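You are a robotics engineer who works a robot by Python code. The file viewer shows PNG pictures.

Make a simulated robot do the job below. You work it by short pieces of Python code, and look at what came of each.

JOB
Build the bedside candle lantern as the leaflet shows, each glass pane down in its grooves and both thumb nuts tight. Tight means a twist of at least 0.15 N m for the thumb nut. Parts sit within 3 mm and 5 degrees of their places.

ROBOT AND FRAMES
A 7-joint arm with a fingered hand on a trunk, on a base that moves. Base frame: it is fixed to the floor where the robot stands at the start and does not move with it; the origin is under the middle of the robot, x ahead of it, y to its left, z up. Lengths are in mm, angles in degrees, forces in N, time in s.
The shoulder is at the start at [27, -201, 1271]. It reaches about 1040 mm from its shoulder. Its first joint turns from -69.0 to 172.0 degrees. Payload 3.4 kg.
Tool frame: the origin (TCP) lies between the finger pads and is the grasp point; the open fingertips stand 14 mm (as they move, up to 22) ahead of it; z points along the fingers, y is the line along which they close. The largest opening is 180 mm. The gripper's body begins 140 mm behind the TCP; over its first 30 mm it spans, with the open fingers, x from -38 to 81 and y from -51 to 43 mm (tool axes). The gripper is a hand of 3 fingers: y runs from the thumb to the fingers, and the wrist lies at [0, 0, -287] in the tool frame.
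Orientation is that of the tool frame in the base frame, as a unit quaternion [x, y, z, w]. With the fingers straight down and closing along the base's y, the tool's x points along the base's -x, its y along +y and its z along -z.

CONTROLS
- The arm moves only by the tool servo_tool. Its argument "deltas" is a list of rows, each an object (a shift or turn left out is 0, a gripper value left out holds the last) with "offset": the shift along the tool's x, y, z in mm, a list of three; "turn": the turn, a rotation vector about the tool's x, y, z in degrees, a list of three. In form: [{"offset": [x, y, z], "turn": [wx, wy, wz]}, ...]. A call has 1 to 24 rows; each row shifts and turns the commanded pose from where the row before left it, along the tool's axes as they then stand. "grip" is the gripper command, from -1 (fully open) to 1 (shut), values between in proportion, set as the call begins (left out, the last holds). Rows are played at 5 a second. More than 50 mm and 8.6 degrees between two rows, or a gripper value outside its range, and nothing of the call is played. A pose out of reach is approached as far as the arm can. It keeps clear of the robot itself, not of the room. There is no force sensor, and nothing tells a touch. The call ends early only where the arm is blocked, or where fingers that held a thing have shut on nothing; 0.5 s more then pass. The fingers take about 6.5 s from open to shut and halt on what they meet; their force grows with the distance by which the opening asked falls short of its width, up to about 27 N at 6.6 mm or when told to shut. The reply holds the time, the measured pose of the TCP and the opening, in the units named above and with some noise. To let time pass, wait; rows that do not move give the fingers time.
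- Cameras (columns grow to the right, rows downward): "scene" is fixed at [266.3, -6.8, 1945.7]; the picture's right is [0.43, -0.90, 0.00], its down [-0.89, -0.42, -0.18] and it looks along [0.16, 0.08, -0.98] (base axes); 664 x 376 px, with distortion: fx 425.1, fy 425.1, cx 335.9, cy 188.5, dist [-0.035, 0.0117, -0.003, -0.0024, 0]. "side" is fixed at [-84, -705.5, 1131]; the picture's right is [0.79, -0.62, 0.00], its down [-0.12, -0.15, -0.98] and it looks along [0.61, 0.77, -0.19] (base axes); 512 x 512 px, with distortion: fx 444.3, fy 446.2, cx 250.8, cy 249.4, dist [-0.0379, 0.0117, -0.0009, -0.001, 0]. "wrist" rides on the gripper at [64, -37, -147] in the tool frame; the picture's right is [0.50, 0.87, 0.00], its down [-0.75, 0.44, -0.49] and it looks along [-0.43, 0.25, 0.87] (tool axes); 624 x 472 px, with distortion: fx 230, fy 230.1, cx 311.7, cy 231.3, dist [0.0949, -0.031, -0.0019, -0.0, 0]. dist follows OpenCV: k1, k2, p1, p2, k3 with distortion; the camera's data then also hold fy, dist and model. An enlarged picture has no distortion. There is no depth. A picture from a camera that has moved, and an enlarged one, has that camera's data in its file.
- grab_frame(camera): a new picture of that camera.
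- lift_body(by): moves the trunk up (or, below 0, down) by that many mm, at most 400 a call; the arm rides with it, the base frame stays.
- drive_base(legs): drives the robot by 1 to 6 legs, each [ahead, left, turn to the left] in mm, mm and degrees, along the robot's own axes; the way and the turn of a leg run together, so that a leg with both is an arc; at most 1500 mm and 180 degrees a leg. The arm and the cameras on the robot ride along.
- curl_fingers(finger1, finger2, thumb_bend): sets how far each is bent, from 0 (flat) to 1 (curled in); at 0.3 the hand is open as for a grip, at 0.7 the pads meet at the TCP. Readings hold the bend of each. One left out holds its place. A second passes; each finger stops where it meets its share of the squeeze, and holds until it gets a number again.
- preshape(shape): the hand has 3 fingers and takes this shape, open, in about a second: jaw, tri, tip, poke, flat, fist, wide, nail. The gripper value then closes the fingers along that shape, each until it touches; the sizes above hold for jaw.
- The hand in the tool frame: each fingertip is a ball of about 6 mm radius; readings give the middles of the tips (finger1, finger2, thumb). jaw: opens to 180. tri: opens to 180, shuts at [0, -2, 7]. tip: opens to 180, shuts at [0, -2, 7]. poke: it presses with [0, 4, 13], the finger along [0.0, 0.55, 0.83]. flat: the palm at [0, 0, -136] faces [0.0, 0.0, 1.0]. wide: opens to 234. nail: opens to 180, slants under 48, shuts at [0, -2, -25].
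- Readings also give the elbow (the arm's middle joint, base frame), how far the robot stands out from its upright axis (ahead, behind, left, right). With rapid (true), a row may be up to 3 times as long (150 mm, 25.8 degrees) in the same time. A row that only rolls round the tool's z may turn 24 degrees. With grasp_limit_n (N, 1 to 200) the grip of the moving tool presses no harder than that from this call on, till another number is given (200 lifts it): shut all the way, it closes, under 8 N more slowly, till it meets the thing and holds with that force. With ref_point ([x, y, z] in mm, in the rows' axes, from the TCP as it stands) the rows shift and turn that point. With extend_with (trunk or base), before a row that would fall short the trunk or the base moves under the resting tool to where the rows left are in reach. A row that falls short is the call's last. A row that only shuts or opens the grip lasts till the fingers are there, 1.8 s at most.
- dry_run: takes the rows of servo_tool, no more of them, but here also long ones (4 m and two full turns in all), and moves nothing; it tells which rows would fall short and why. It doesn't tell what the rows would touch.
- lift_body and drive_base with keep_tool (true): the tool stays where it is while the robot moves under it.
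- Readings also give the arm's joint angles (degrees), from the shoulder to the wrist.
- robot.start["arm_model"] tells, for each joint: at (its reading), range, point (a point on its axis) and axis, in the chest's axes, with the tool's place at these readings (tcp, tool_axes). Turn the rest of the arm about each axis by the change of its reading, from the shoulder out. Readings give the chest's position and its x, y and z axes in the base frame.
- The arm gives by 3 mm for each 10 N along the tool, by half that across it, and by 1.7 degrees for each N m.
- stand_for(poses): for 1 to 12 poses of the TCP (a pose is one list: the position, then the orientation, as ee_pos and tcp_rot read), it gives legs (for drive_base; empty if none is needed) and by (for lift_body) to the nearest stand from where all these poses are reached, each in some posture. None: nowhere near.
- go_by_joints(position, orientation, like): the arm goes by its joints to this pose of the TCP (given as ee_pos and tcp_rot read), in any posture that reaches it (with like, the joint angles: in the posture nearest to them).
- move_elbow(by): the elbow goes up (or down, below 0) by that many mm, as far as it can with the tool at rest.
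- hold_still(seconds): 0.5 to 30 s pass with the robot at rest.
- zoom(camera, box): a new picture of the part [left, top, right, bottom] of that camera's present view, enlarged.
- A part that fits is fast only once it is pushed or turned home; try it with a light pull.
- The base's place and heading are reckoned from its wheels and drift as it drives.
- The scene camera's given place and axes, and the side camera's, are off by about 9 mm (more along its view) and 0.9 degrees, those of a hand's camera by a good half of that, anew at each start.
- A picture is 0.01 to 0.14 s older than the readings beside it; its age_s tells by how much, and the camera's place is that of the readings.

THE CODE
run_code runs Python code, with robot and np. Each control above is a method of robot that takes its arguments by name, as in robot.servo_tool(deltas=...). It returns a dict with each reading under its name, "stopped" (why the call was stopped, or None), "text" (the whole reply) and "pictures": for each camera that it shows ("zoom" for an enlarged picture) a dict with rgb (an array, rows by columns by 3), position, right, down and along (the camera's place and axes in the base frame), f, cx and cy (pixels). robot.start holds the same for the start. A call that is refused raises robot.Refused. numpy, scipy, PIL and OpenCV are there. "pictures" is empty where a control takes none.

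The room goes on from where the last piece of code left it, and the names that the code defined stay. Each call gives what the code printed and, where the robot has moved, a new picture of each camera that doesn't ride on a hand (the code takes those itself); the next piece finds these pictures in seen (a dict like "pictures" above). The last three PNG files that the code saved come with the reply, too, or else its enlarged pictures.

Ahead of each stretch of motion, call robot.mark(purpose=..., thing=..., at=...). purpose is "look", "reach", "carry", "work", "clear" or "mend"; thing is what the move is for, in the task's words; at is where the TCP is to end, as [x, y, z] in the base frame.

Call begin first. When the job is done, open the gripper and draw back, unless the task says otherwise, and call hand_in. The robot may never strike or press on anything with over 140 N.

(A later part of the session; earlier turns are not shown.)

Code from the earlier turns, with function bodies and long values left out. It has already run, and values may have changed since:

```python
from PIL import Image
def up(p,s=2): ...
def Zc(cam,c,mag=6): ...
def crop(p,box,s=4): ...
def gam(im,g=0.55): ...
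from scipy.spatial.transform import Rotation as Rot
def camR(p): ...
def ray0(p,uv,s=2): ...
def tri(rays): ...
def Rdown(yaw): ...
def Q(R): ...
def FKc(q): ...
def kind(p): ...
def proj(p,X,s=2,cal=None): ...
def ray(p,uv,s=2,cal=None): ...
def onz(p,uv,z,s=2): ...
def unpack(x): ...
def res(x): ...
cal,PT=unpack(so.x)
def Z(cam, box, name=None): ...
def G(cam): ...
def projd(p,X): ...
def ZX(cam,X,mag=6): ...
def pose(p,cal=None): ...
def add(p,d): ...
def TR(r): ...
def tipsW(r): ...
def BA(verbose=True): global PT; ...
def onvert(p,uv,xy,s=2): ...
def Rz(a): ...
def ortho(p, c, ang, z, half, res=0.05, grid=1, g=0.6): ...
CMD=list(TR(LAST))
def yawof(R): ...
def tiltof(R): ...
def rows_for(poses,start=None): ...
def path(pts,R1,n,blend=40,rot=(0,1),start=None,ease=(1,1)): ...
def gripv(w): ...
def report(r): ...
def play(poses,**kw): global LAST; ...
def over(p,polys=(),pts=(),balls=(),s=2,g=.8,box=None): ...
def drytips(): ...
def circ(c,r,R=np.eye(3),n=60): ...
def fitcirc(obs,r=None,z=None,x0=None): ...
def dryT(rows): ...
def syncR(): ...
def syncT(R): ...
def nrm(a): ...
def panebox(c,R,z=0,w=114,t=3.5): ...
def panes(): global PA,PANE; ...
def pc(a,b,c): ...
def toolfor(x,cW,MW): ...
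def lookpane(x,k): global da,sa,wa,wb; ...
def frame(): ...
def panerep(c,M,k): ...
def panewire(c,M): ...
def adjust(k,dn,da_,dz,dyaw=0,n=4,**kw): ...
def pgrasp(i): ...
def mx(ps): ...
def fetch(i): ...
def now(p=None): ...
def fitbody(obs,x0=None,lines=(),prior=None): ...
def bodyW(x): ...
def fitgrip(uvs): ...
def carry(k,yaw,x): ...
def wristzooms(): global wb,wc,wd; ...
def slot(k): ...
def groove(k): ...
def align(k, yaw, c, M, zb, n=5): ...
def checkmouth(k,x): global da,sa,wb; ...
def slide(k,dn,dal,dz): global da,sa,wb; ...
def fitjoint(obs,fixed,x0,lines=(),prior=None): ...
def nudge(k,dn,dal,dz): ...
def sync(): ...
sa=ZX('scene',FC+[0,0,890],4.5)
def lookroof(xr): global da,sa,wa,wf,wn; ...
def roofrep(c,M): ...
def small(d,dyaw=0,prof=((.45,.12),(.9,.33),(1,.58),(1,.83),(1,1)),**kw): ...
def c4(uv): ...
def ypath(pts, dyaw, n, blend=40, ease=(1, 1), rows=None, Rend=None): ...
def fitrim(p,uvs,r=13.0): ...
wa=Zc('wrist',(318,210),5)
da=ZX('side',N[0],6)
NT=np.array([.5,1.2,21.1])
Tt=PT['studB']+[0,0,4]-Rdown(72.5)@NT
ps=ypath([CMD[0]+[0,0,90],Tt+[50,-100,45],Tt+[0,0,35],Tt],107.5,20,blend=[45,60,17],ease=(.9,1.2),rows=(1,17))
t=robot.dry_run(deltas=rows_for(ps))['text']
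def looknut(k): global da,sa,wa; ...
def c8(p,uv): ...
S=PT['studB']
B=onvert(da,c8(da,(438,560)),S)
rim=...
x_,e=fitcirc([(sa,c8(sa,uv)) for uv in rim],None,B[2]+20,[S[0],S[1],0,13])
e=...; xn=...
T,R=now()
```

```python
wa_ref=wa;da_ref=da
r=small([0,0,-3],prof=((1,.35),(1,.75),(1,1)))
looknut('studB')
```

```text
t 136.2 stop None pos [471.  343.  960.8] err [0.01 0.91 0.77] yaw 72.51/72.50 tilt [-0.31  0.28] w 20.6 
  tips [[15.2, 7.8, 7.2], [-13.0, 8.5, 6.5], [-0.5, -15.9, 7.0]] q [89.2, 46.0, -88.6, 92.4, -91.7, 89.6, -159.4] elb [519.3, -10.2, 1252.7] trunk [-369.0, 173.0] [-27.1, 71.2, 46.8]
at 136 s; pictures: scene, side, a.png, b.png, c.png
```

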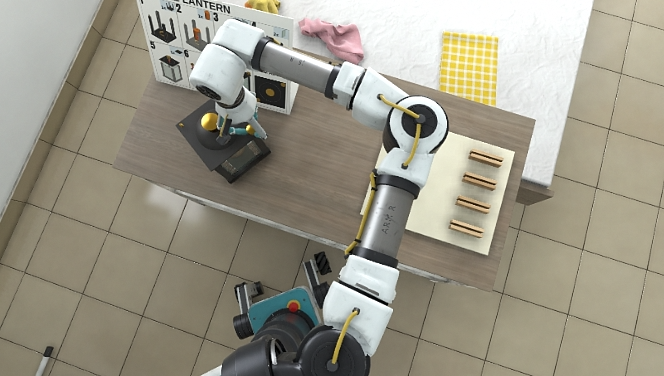

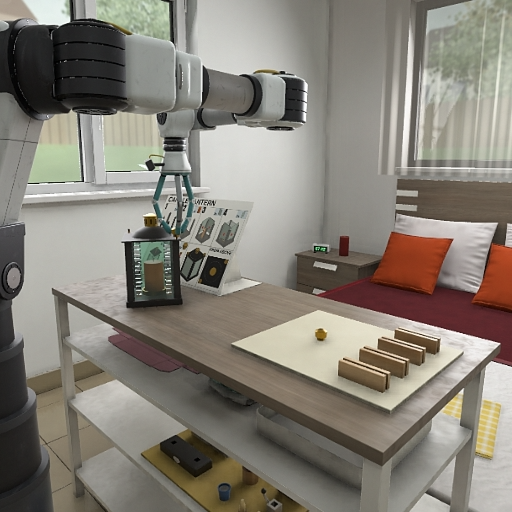

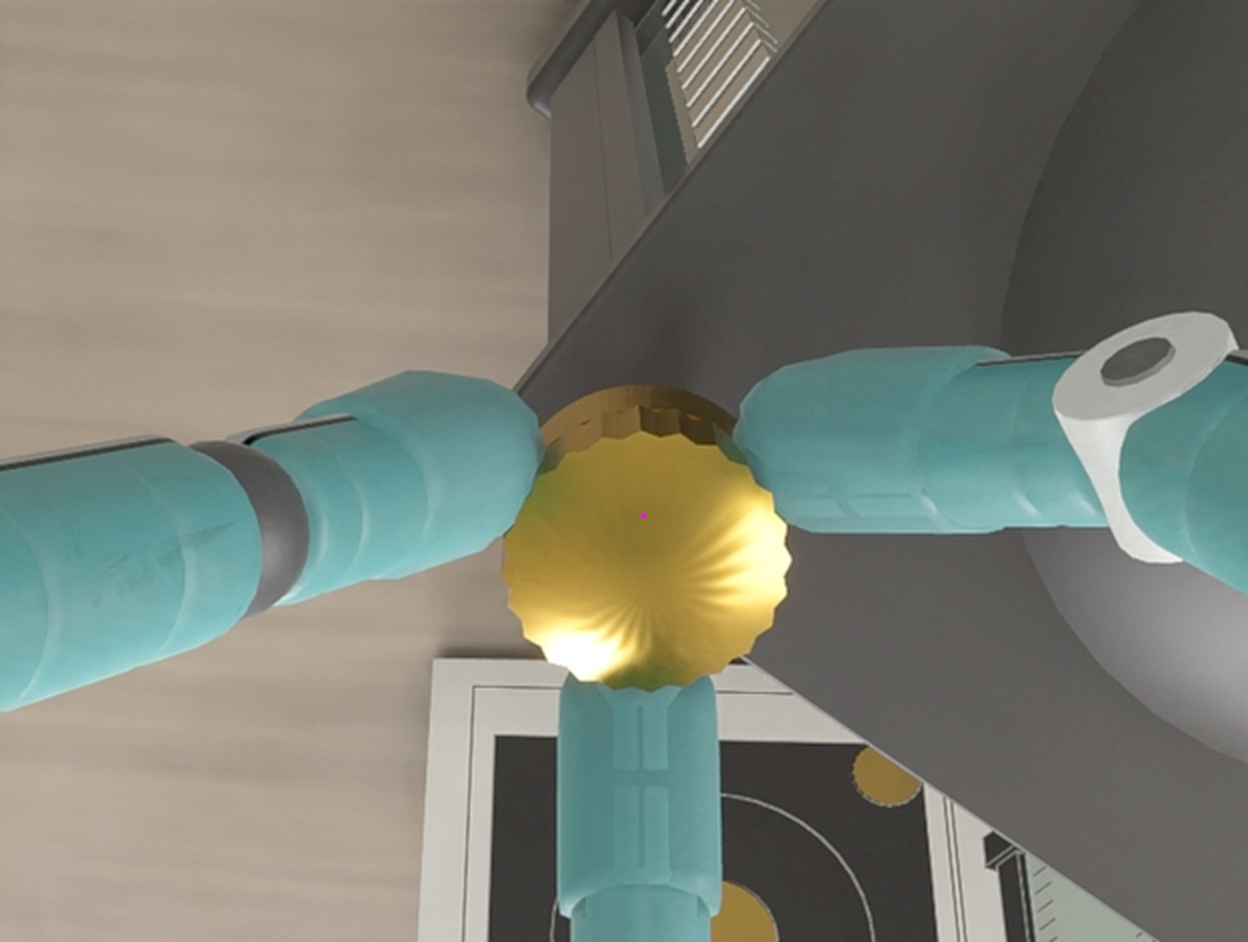

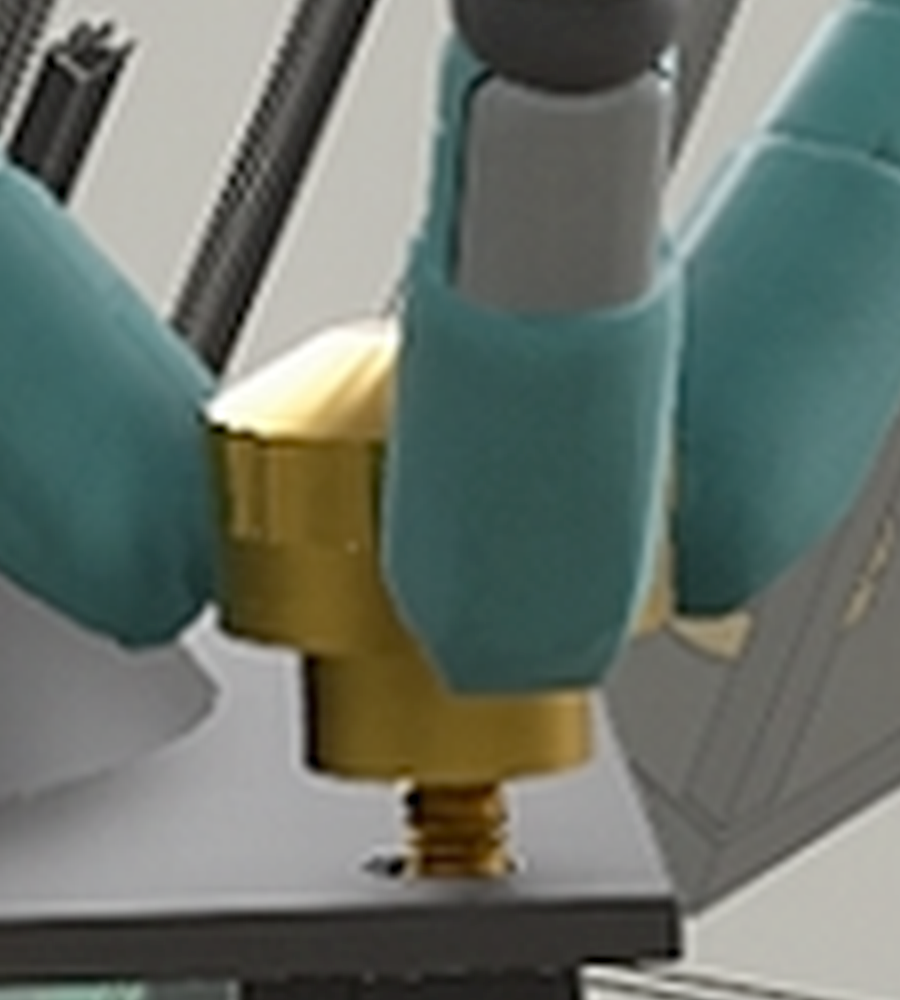

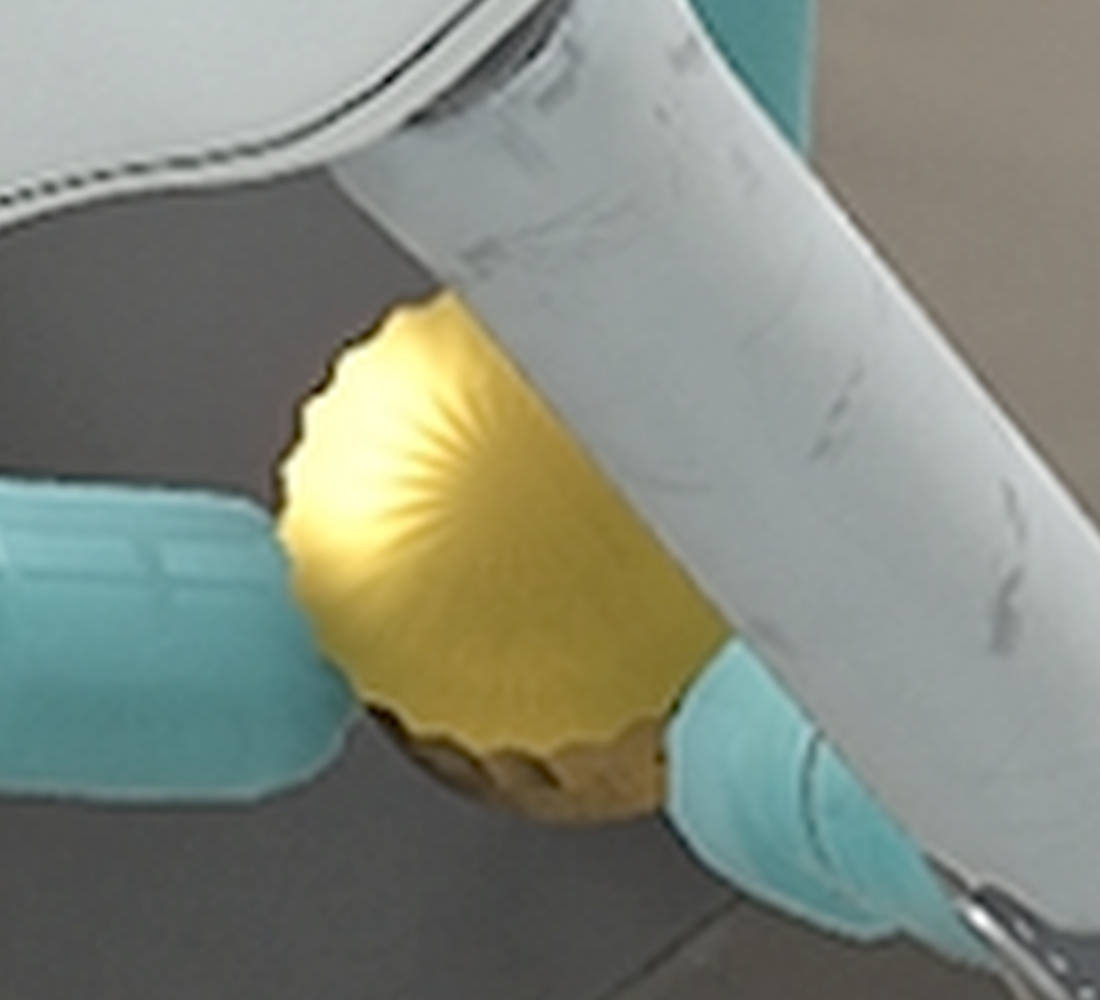

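```python
r=small([0,0,-2.5],prof=((1,.35),(1,.75),(1,1)))
looknut('studB')
```

```text
t 137.4 stop None pos [470.8 342.3 959.1] err [-0.19  0.21  1.57] yaw 72.62/72.50 tilt [-0.15 -0.21] w 21.8 
  tips [[14.6, 8.4, 6.8], [-13.1, 8.9, 7.0], [0.1, -15.2, 5.7]] q [89.1, 45.8, -88.7, 92.2, -91.9, 89.8, -159.4] elb [516.9, -11.0, 1252.9] trunk [-369.0, 173.0] [-27.2, 71.2, 46.8]
at 137 s; pictures: scene, side, a.png, b.png, c.png
```

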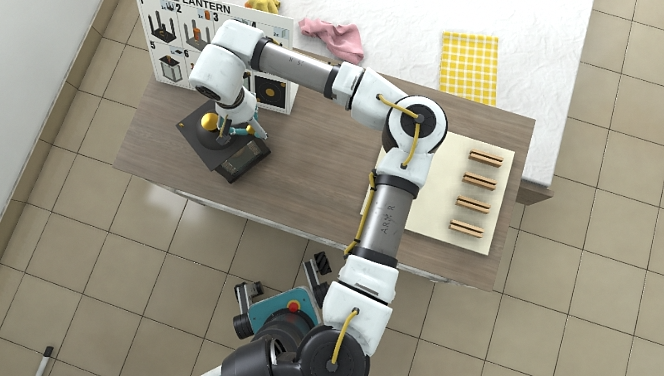

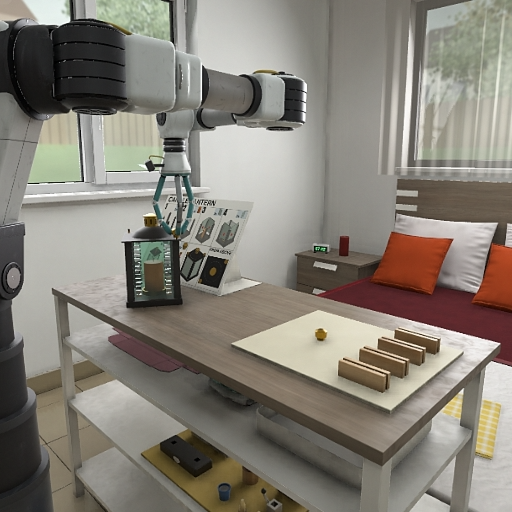

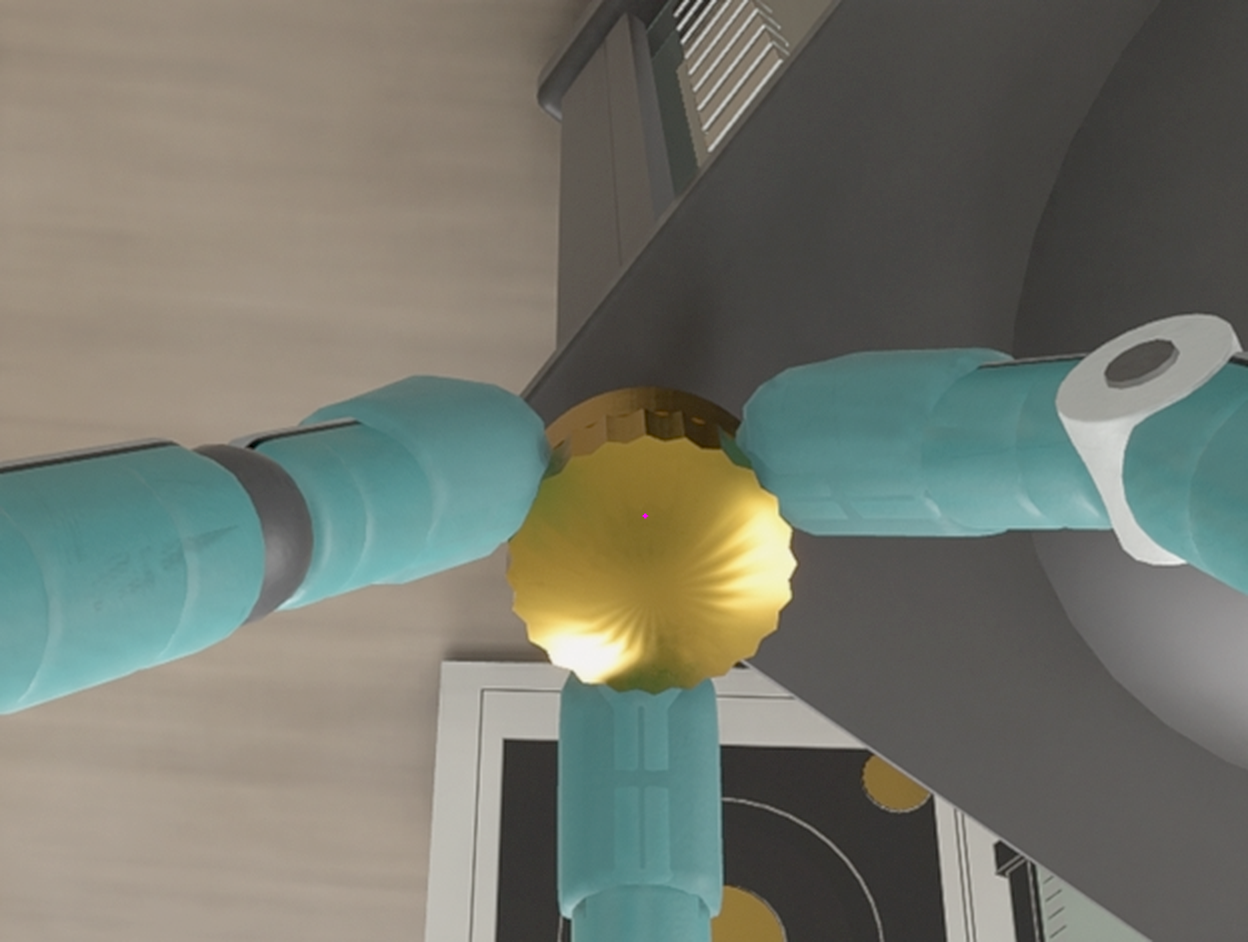

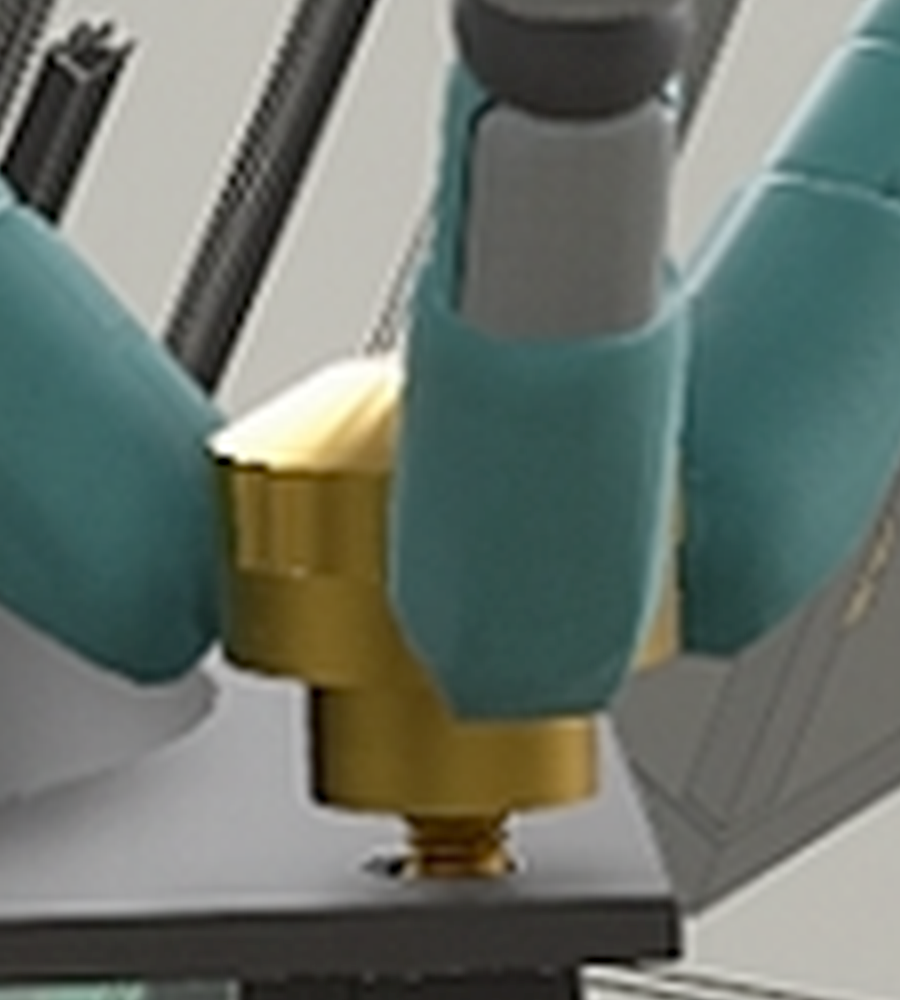

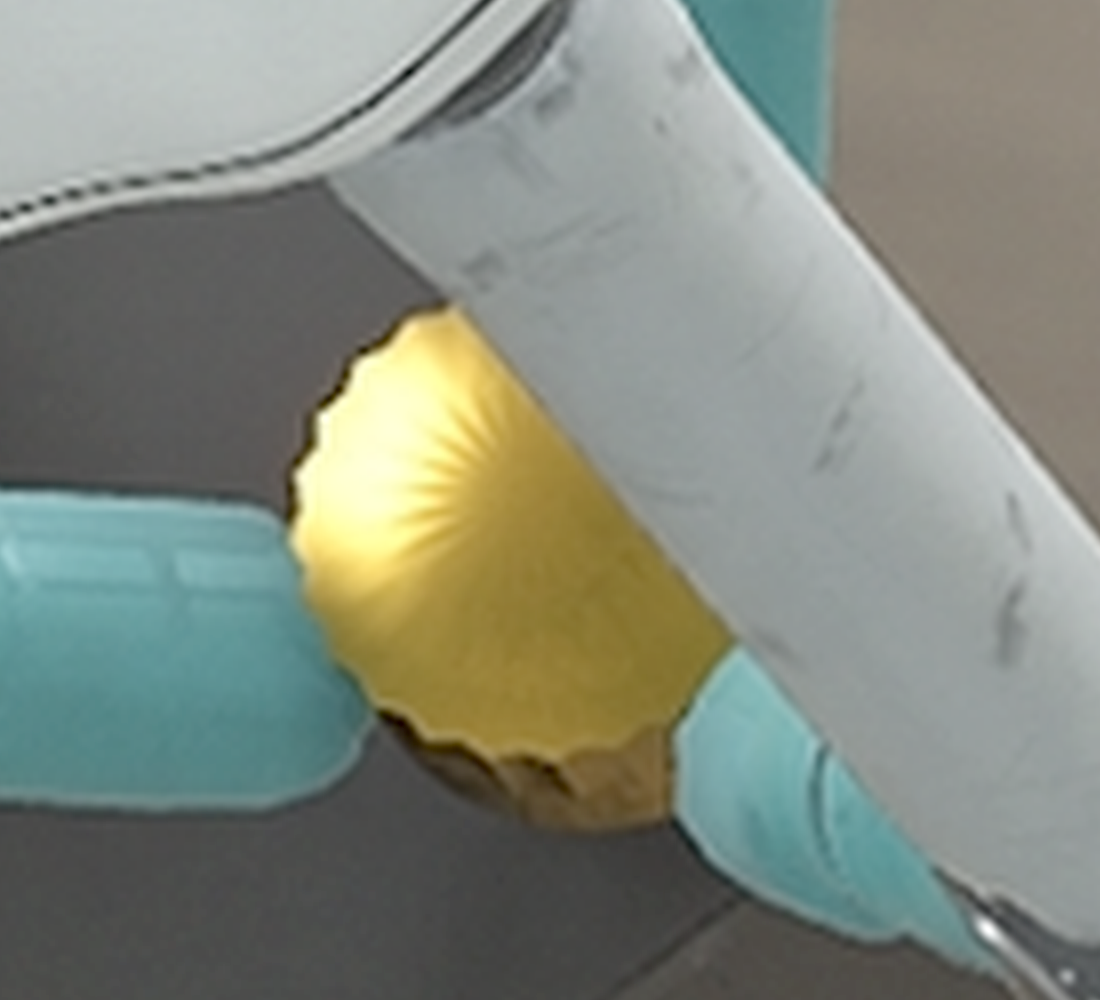

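```python
NC=np.array([.9,.9,0])
def spin(deg,dz,step=23,lead=0,tail=0,dxy=(0,0)):
    # deg > 0: clockwise seen from above, about the nut's axis
    n=int(np.ceil(abs(deg)/step+1));w=np.ones(n);w[0]=w[-1]=.5;f=np.cumsum(w)/w.sum()
    c=CMD[0]+CMD[1]@NC;out=[tuple(CMD)]*lead
    for fi in f:
        R=CMD[1]@Rz(deg*fi);out.append((c-R@NC+np.array([dxy[0],dxy[1],dz])*fi,R))
    return out+[out[-1]]*tail
def rows_for(poses,start=None):
    T,R=start or CMD;rows=[]
    for T2,R2 in poses:
        rows.append({'offset':np.round(R.T@(T2-T),4).tolist(),'turn':np.round(Rot.from_matrix(R.T@R2).as_rotvec(degrees=True),5).tolist()});T,R=T2,R2
    return rows
robot.mark(purpose='work',thing='thumb nut',at=(CMD[0]-[0,0,4]).tolist())
ps=spin(322,-1.8);print(mx(ps),len(ps))
r=play(ps)
looknut('studB')
```

```text
(np.float64(0.5), np.float64(23.0)) 15
t 141.1 stop None pos [470.8 343.1 956.2] err [-0.76  0.41  0.47] yaw 110.51/110.50 tilt [-0.13  0.09] w 22.0 
  tips [[13.8, 8.9, 7.4], [-13.9, 7.9, 6.5], [0.1, -15.2, 5.7]] q [88.8, 45.9, -88.2, 92.4, -92.1, 89.9, 162.6] elb [521.3, -10.6, 1247.2] trunk [-369.0, 173.0] [-27.1, 71.2, 46.8]
at 141 s; pictures: scene, side, a.png, b.png, c.png
```

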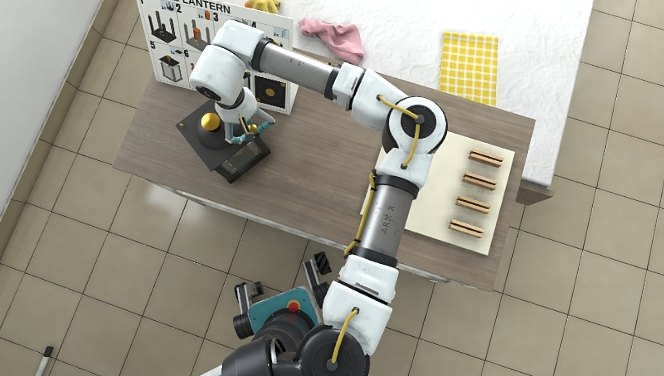

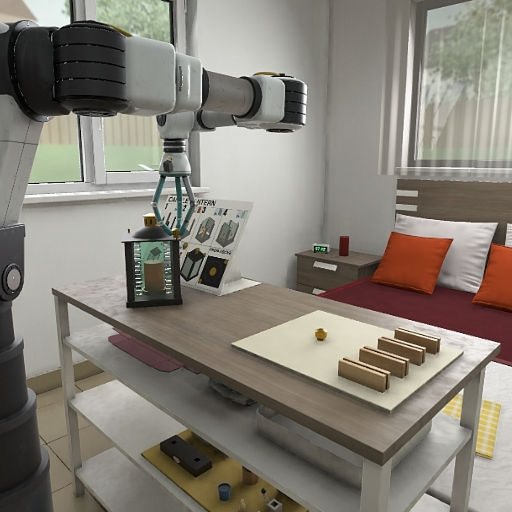

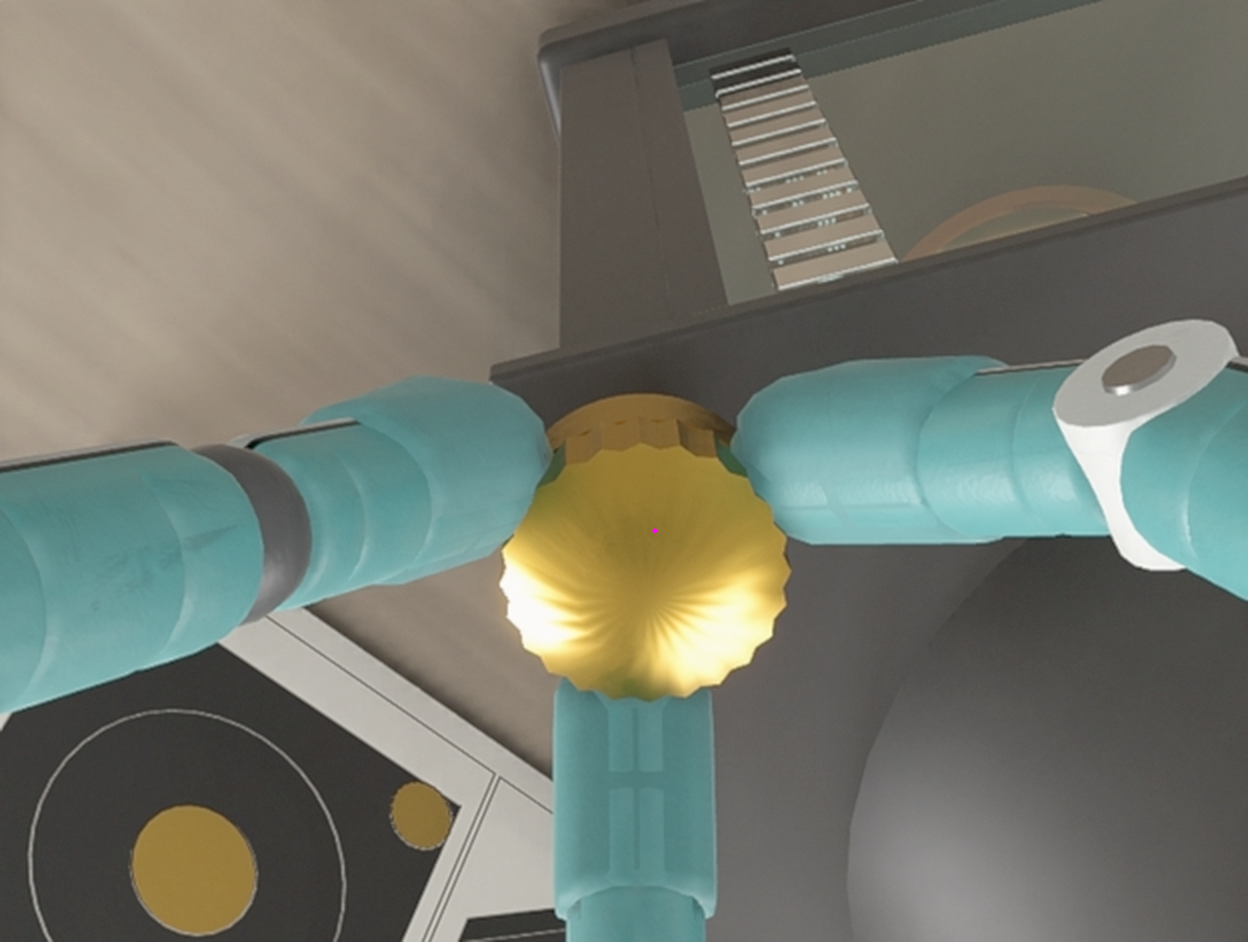

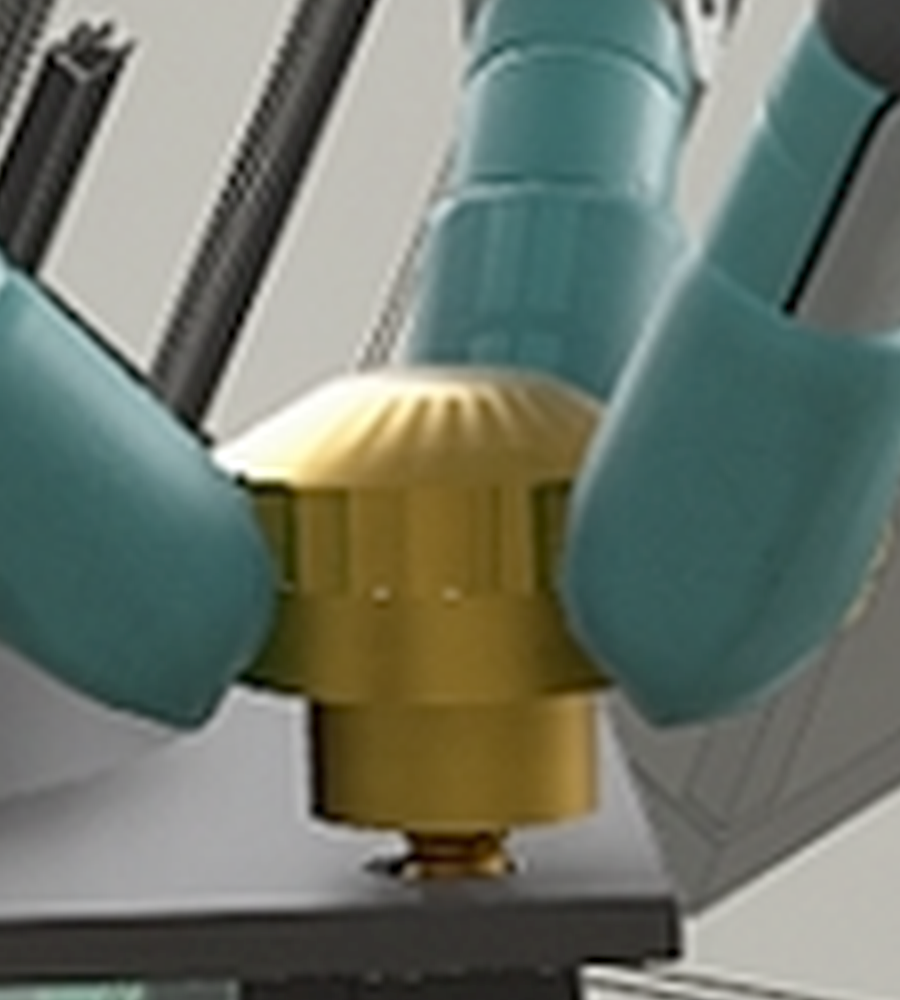

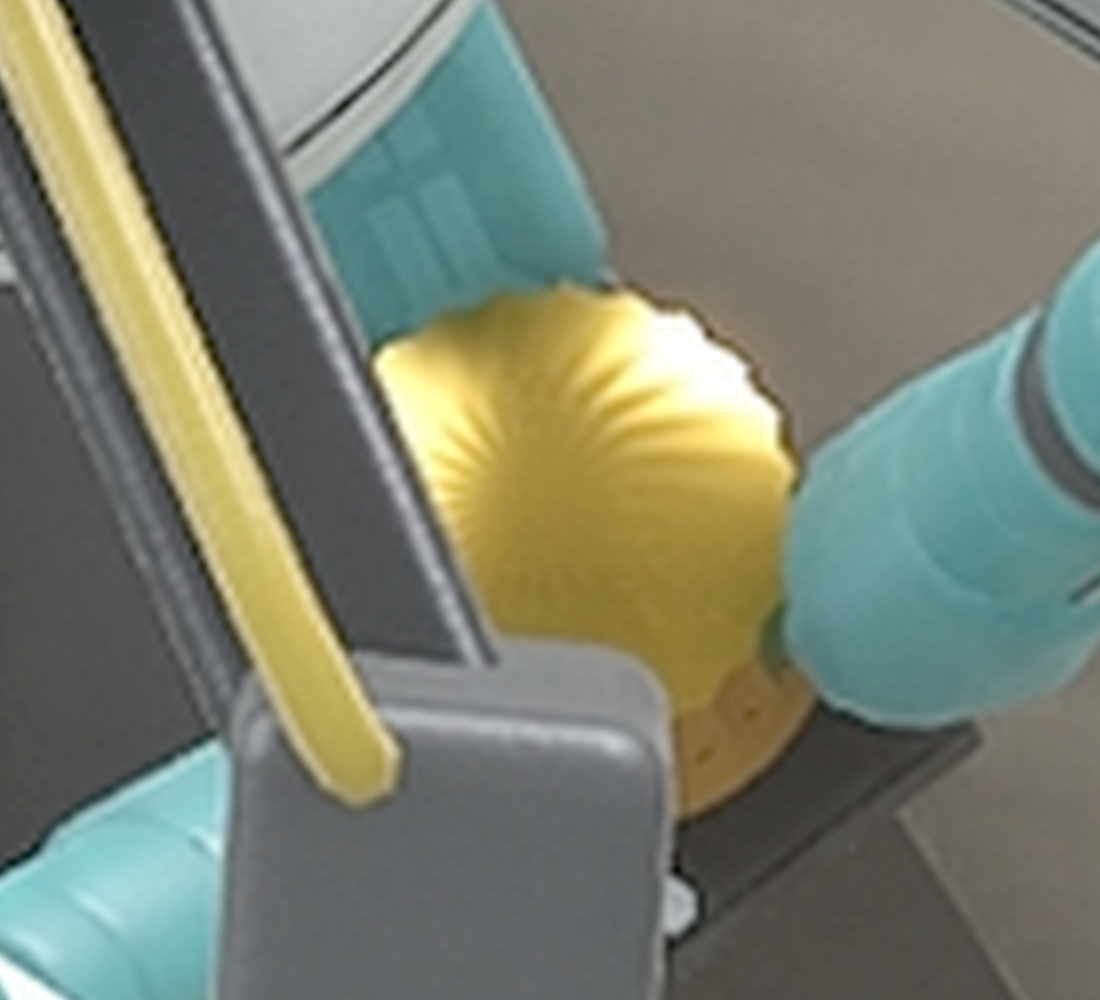

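```python
def sidecrop(k):
    S=PT[k];p=ZX('side',S,6);u=proj(p,S,8).astype(int);p['box']=(u[0]-300,u[1]-330,u[0]+300,u[1]+350);return np.array(over(p,g=.8,s=8,box=p['box']))
def stroke(deg=324,back=324,F=12):
    r=play(spin(-back,0,lead=3),grip=gripv(36));assert not r['stopped']
    r=play(spin(deg,-deg/360,lead=5),grip=1,grasp_limit_n=F);assert not r['stopped']
ims=[sidecrop('studB')]
for i in range(2):
    stroke();ims.append(sidecrop('studB'))
looknut('studB');Image.fromarray(np.hstack(ims)).save('c.png')
```

```text
t 146.4 stop None pos [470.6 343.3 956.8] err [-0.43  1.19  1.07] yaw 74.26/74.50 tilt [-0.24 -0.08] w 35.9 
  tips [[20.9, 12.0, 7.1], [-21.5, 13.7, 8.2], [0.2, -26.0, 7.4]] q [89.6, 45.9, -89.6, 92.4, -91.4, 89.1, -161.1] elb [519.2, -8.9, 1252.8] trunk [-369.0, 173.0] [-27.1, 71.2, 46.8]
t 152.1 stop None pos [471.4 342.1 955.6] err [-0.16 -0.59  0.77] yaw 110.51/110.50 tilt [-0.09 -0.13] w 20.2 
  tips [[13.2, 9.7, 6.2], [-13.0, 8.2, 8.0], [-0.4, -14.8, 7.0]] q [87.7, 45.7, -87.0, 92.3, -92.9, 90.4, 162.7] elb [518.9, -7.7, 1244.1] trunk [-369.0, 173.0] [-27.1, 71.1, 46.8]
t 157.5 stop None pos [471.3 342.2 954.9] err [0.27 0.09 0.07] yaw 74.26/74.50 tilt [-0.13 -0.1 ] w 35.8 
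  tips [[21.3, 13.8, 6.6], [-19.7, 12.0, 7.9], [0.1, -24.1, 6.7]] q [89.9, 45.8, -90.0, 92.4, -91.4, 89.0, -161.0] elb [516.9, -8.2, 1253.7] trunk [-369.0, 173.0] [-27.1, 71.2, 46.8]
t 163.2 stop None pos [473.3 342.4 954.3] err [ 1.74 -0.29  0.37] yaw 110.62/110.50 tilt [-0.04  0.23] w 20.6 
  tips [[14.4, 8.9, 7.0], [-14.0, 7.9, 7.3], [0.2, -15.0, 7.1]] q [88.3, 45.8, -88.1, 92.4, -92.6, 89.7, 162.7] elb [519.8, -9.5, 1247.8] trunk [-369.0, 173.0] [-27.1, 71.2, 46.8]
at 163 s; pictures: scene, side, a.png, b.png, c.png
```

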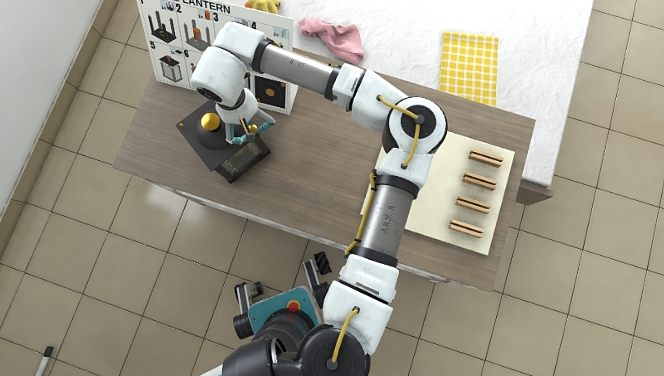

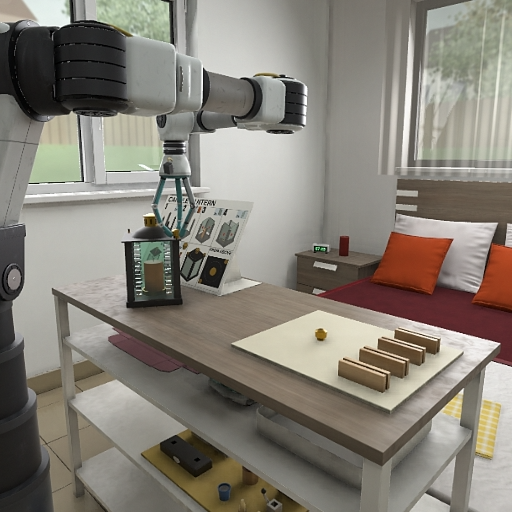

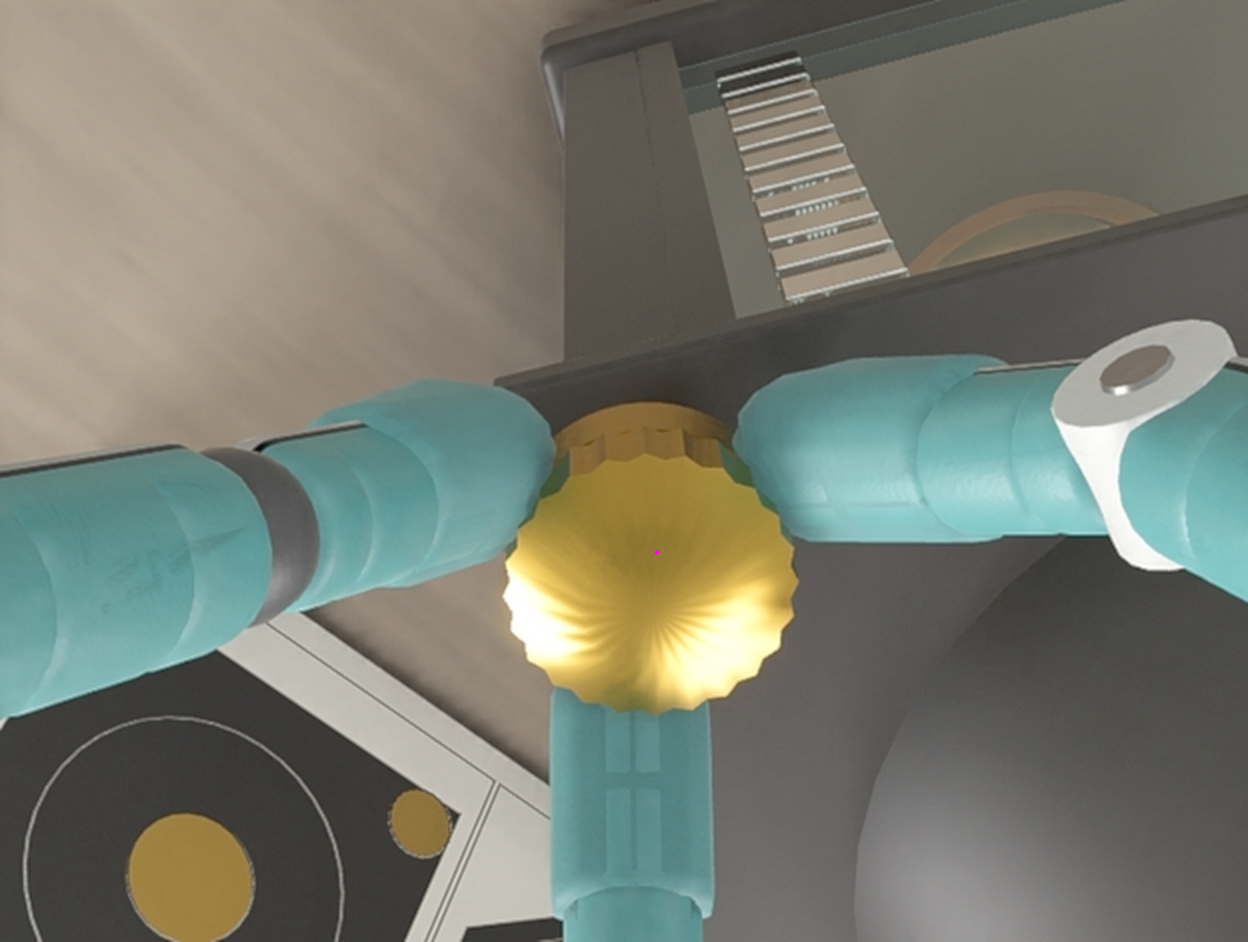

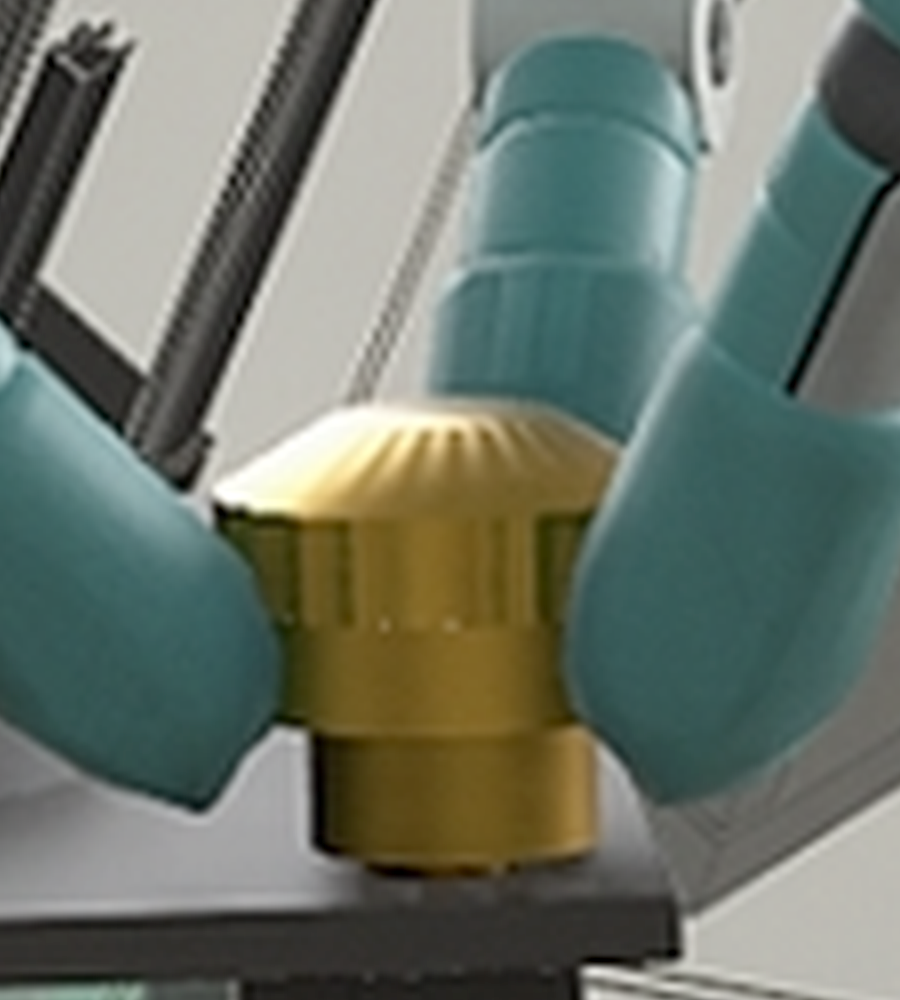

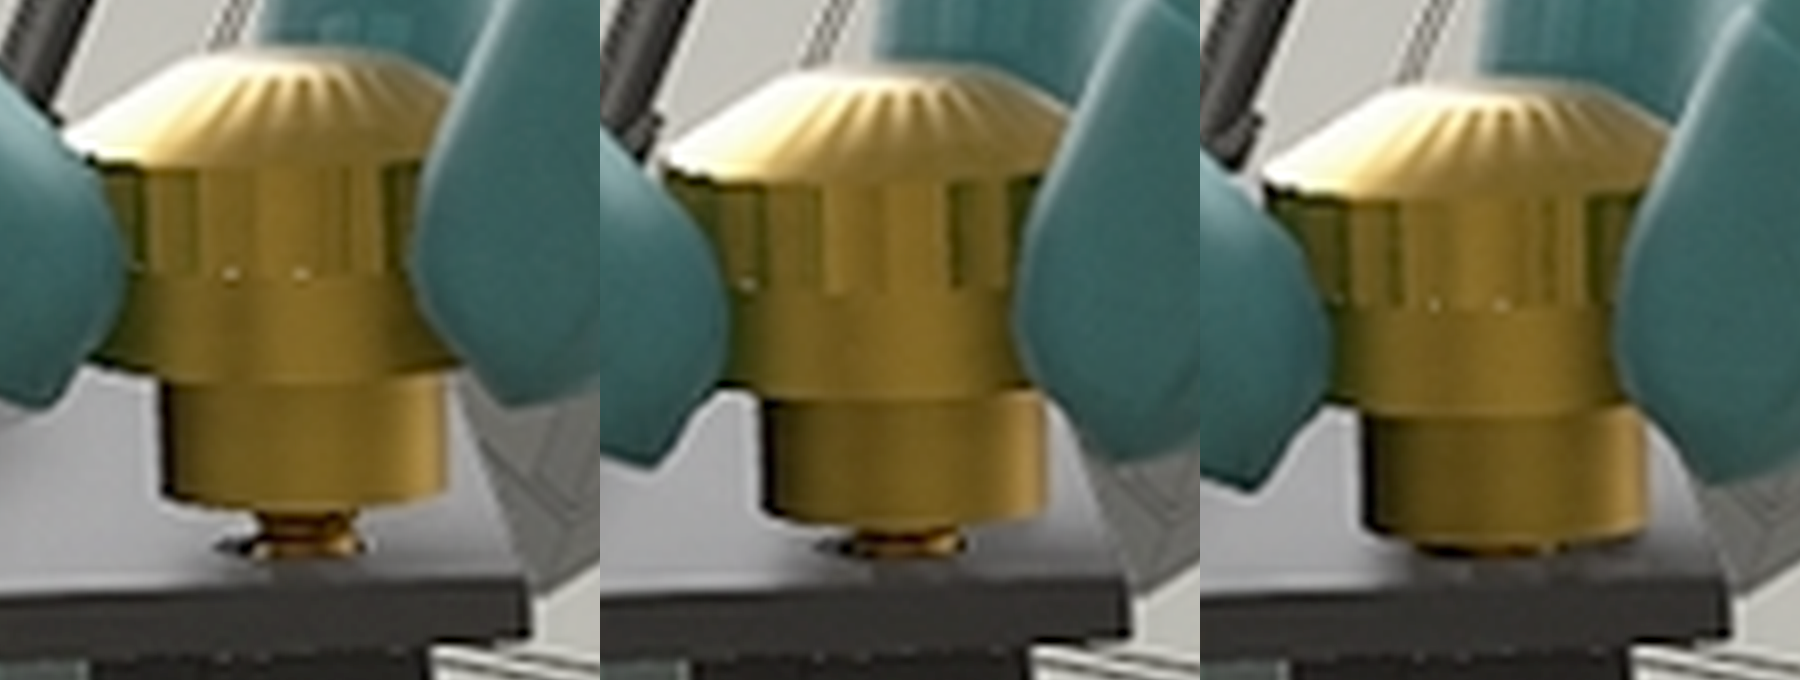

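```python
robot.mark(purpose='work',thing='thumb nut',at=[float(CMD[0][0]),float(CMD[0][1]),float(CMD[0][2]+.9)])
r=play(spin(-324,1.6,lead=3),grip=gripv(36));assert not r['stopped']
r=play(spin(324,-.9,lead=5),grip=1,grasp_limit_n=12);assert not r['stopped']
looknut('studB')
```

```text
t 168.5 stop None pos [471.2 342.5 956.1] err [0.17 0.39 0.57] yaw 74.37/74.50 tilt [-0.13 -0.1 ] w 36.3 
  tips [[20.0, 12.0, 6.6], [-20.8, 11.8, 7.1], [0.8, -23.4, 6.5]] q [89.4, 45.7, -89.4, 92.1, -91.7, 89.4, -161.2] elb [519.8, -8.2, 1255.4] trunk [-369.0, 173.0] [-27.1, 71.2, 46.8]
t 174.2 stop None pos [471.9 344.1 953.9] err [ 0.34  1.41 -0.73] yaw 110.51/110.50 tilt [-0.23 -0.04] w 21.8 
  tips [[14.2, 9.3, 7.1], [-13.1, 6.5, 7.1], [-0.5, -16.1, 5.8]] q [87.7, 45.7, -87.3, 92.0, -92.7, 90.2, 162.4] elb [520.4, -7.4, 1245.0] trunk [-369.0, 173.0] [-27.2, 71.2, 46.8]
at 174 s; pictures: scene, side, a.png, b.png, c.png
```

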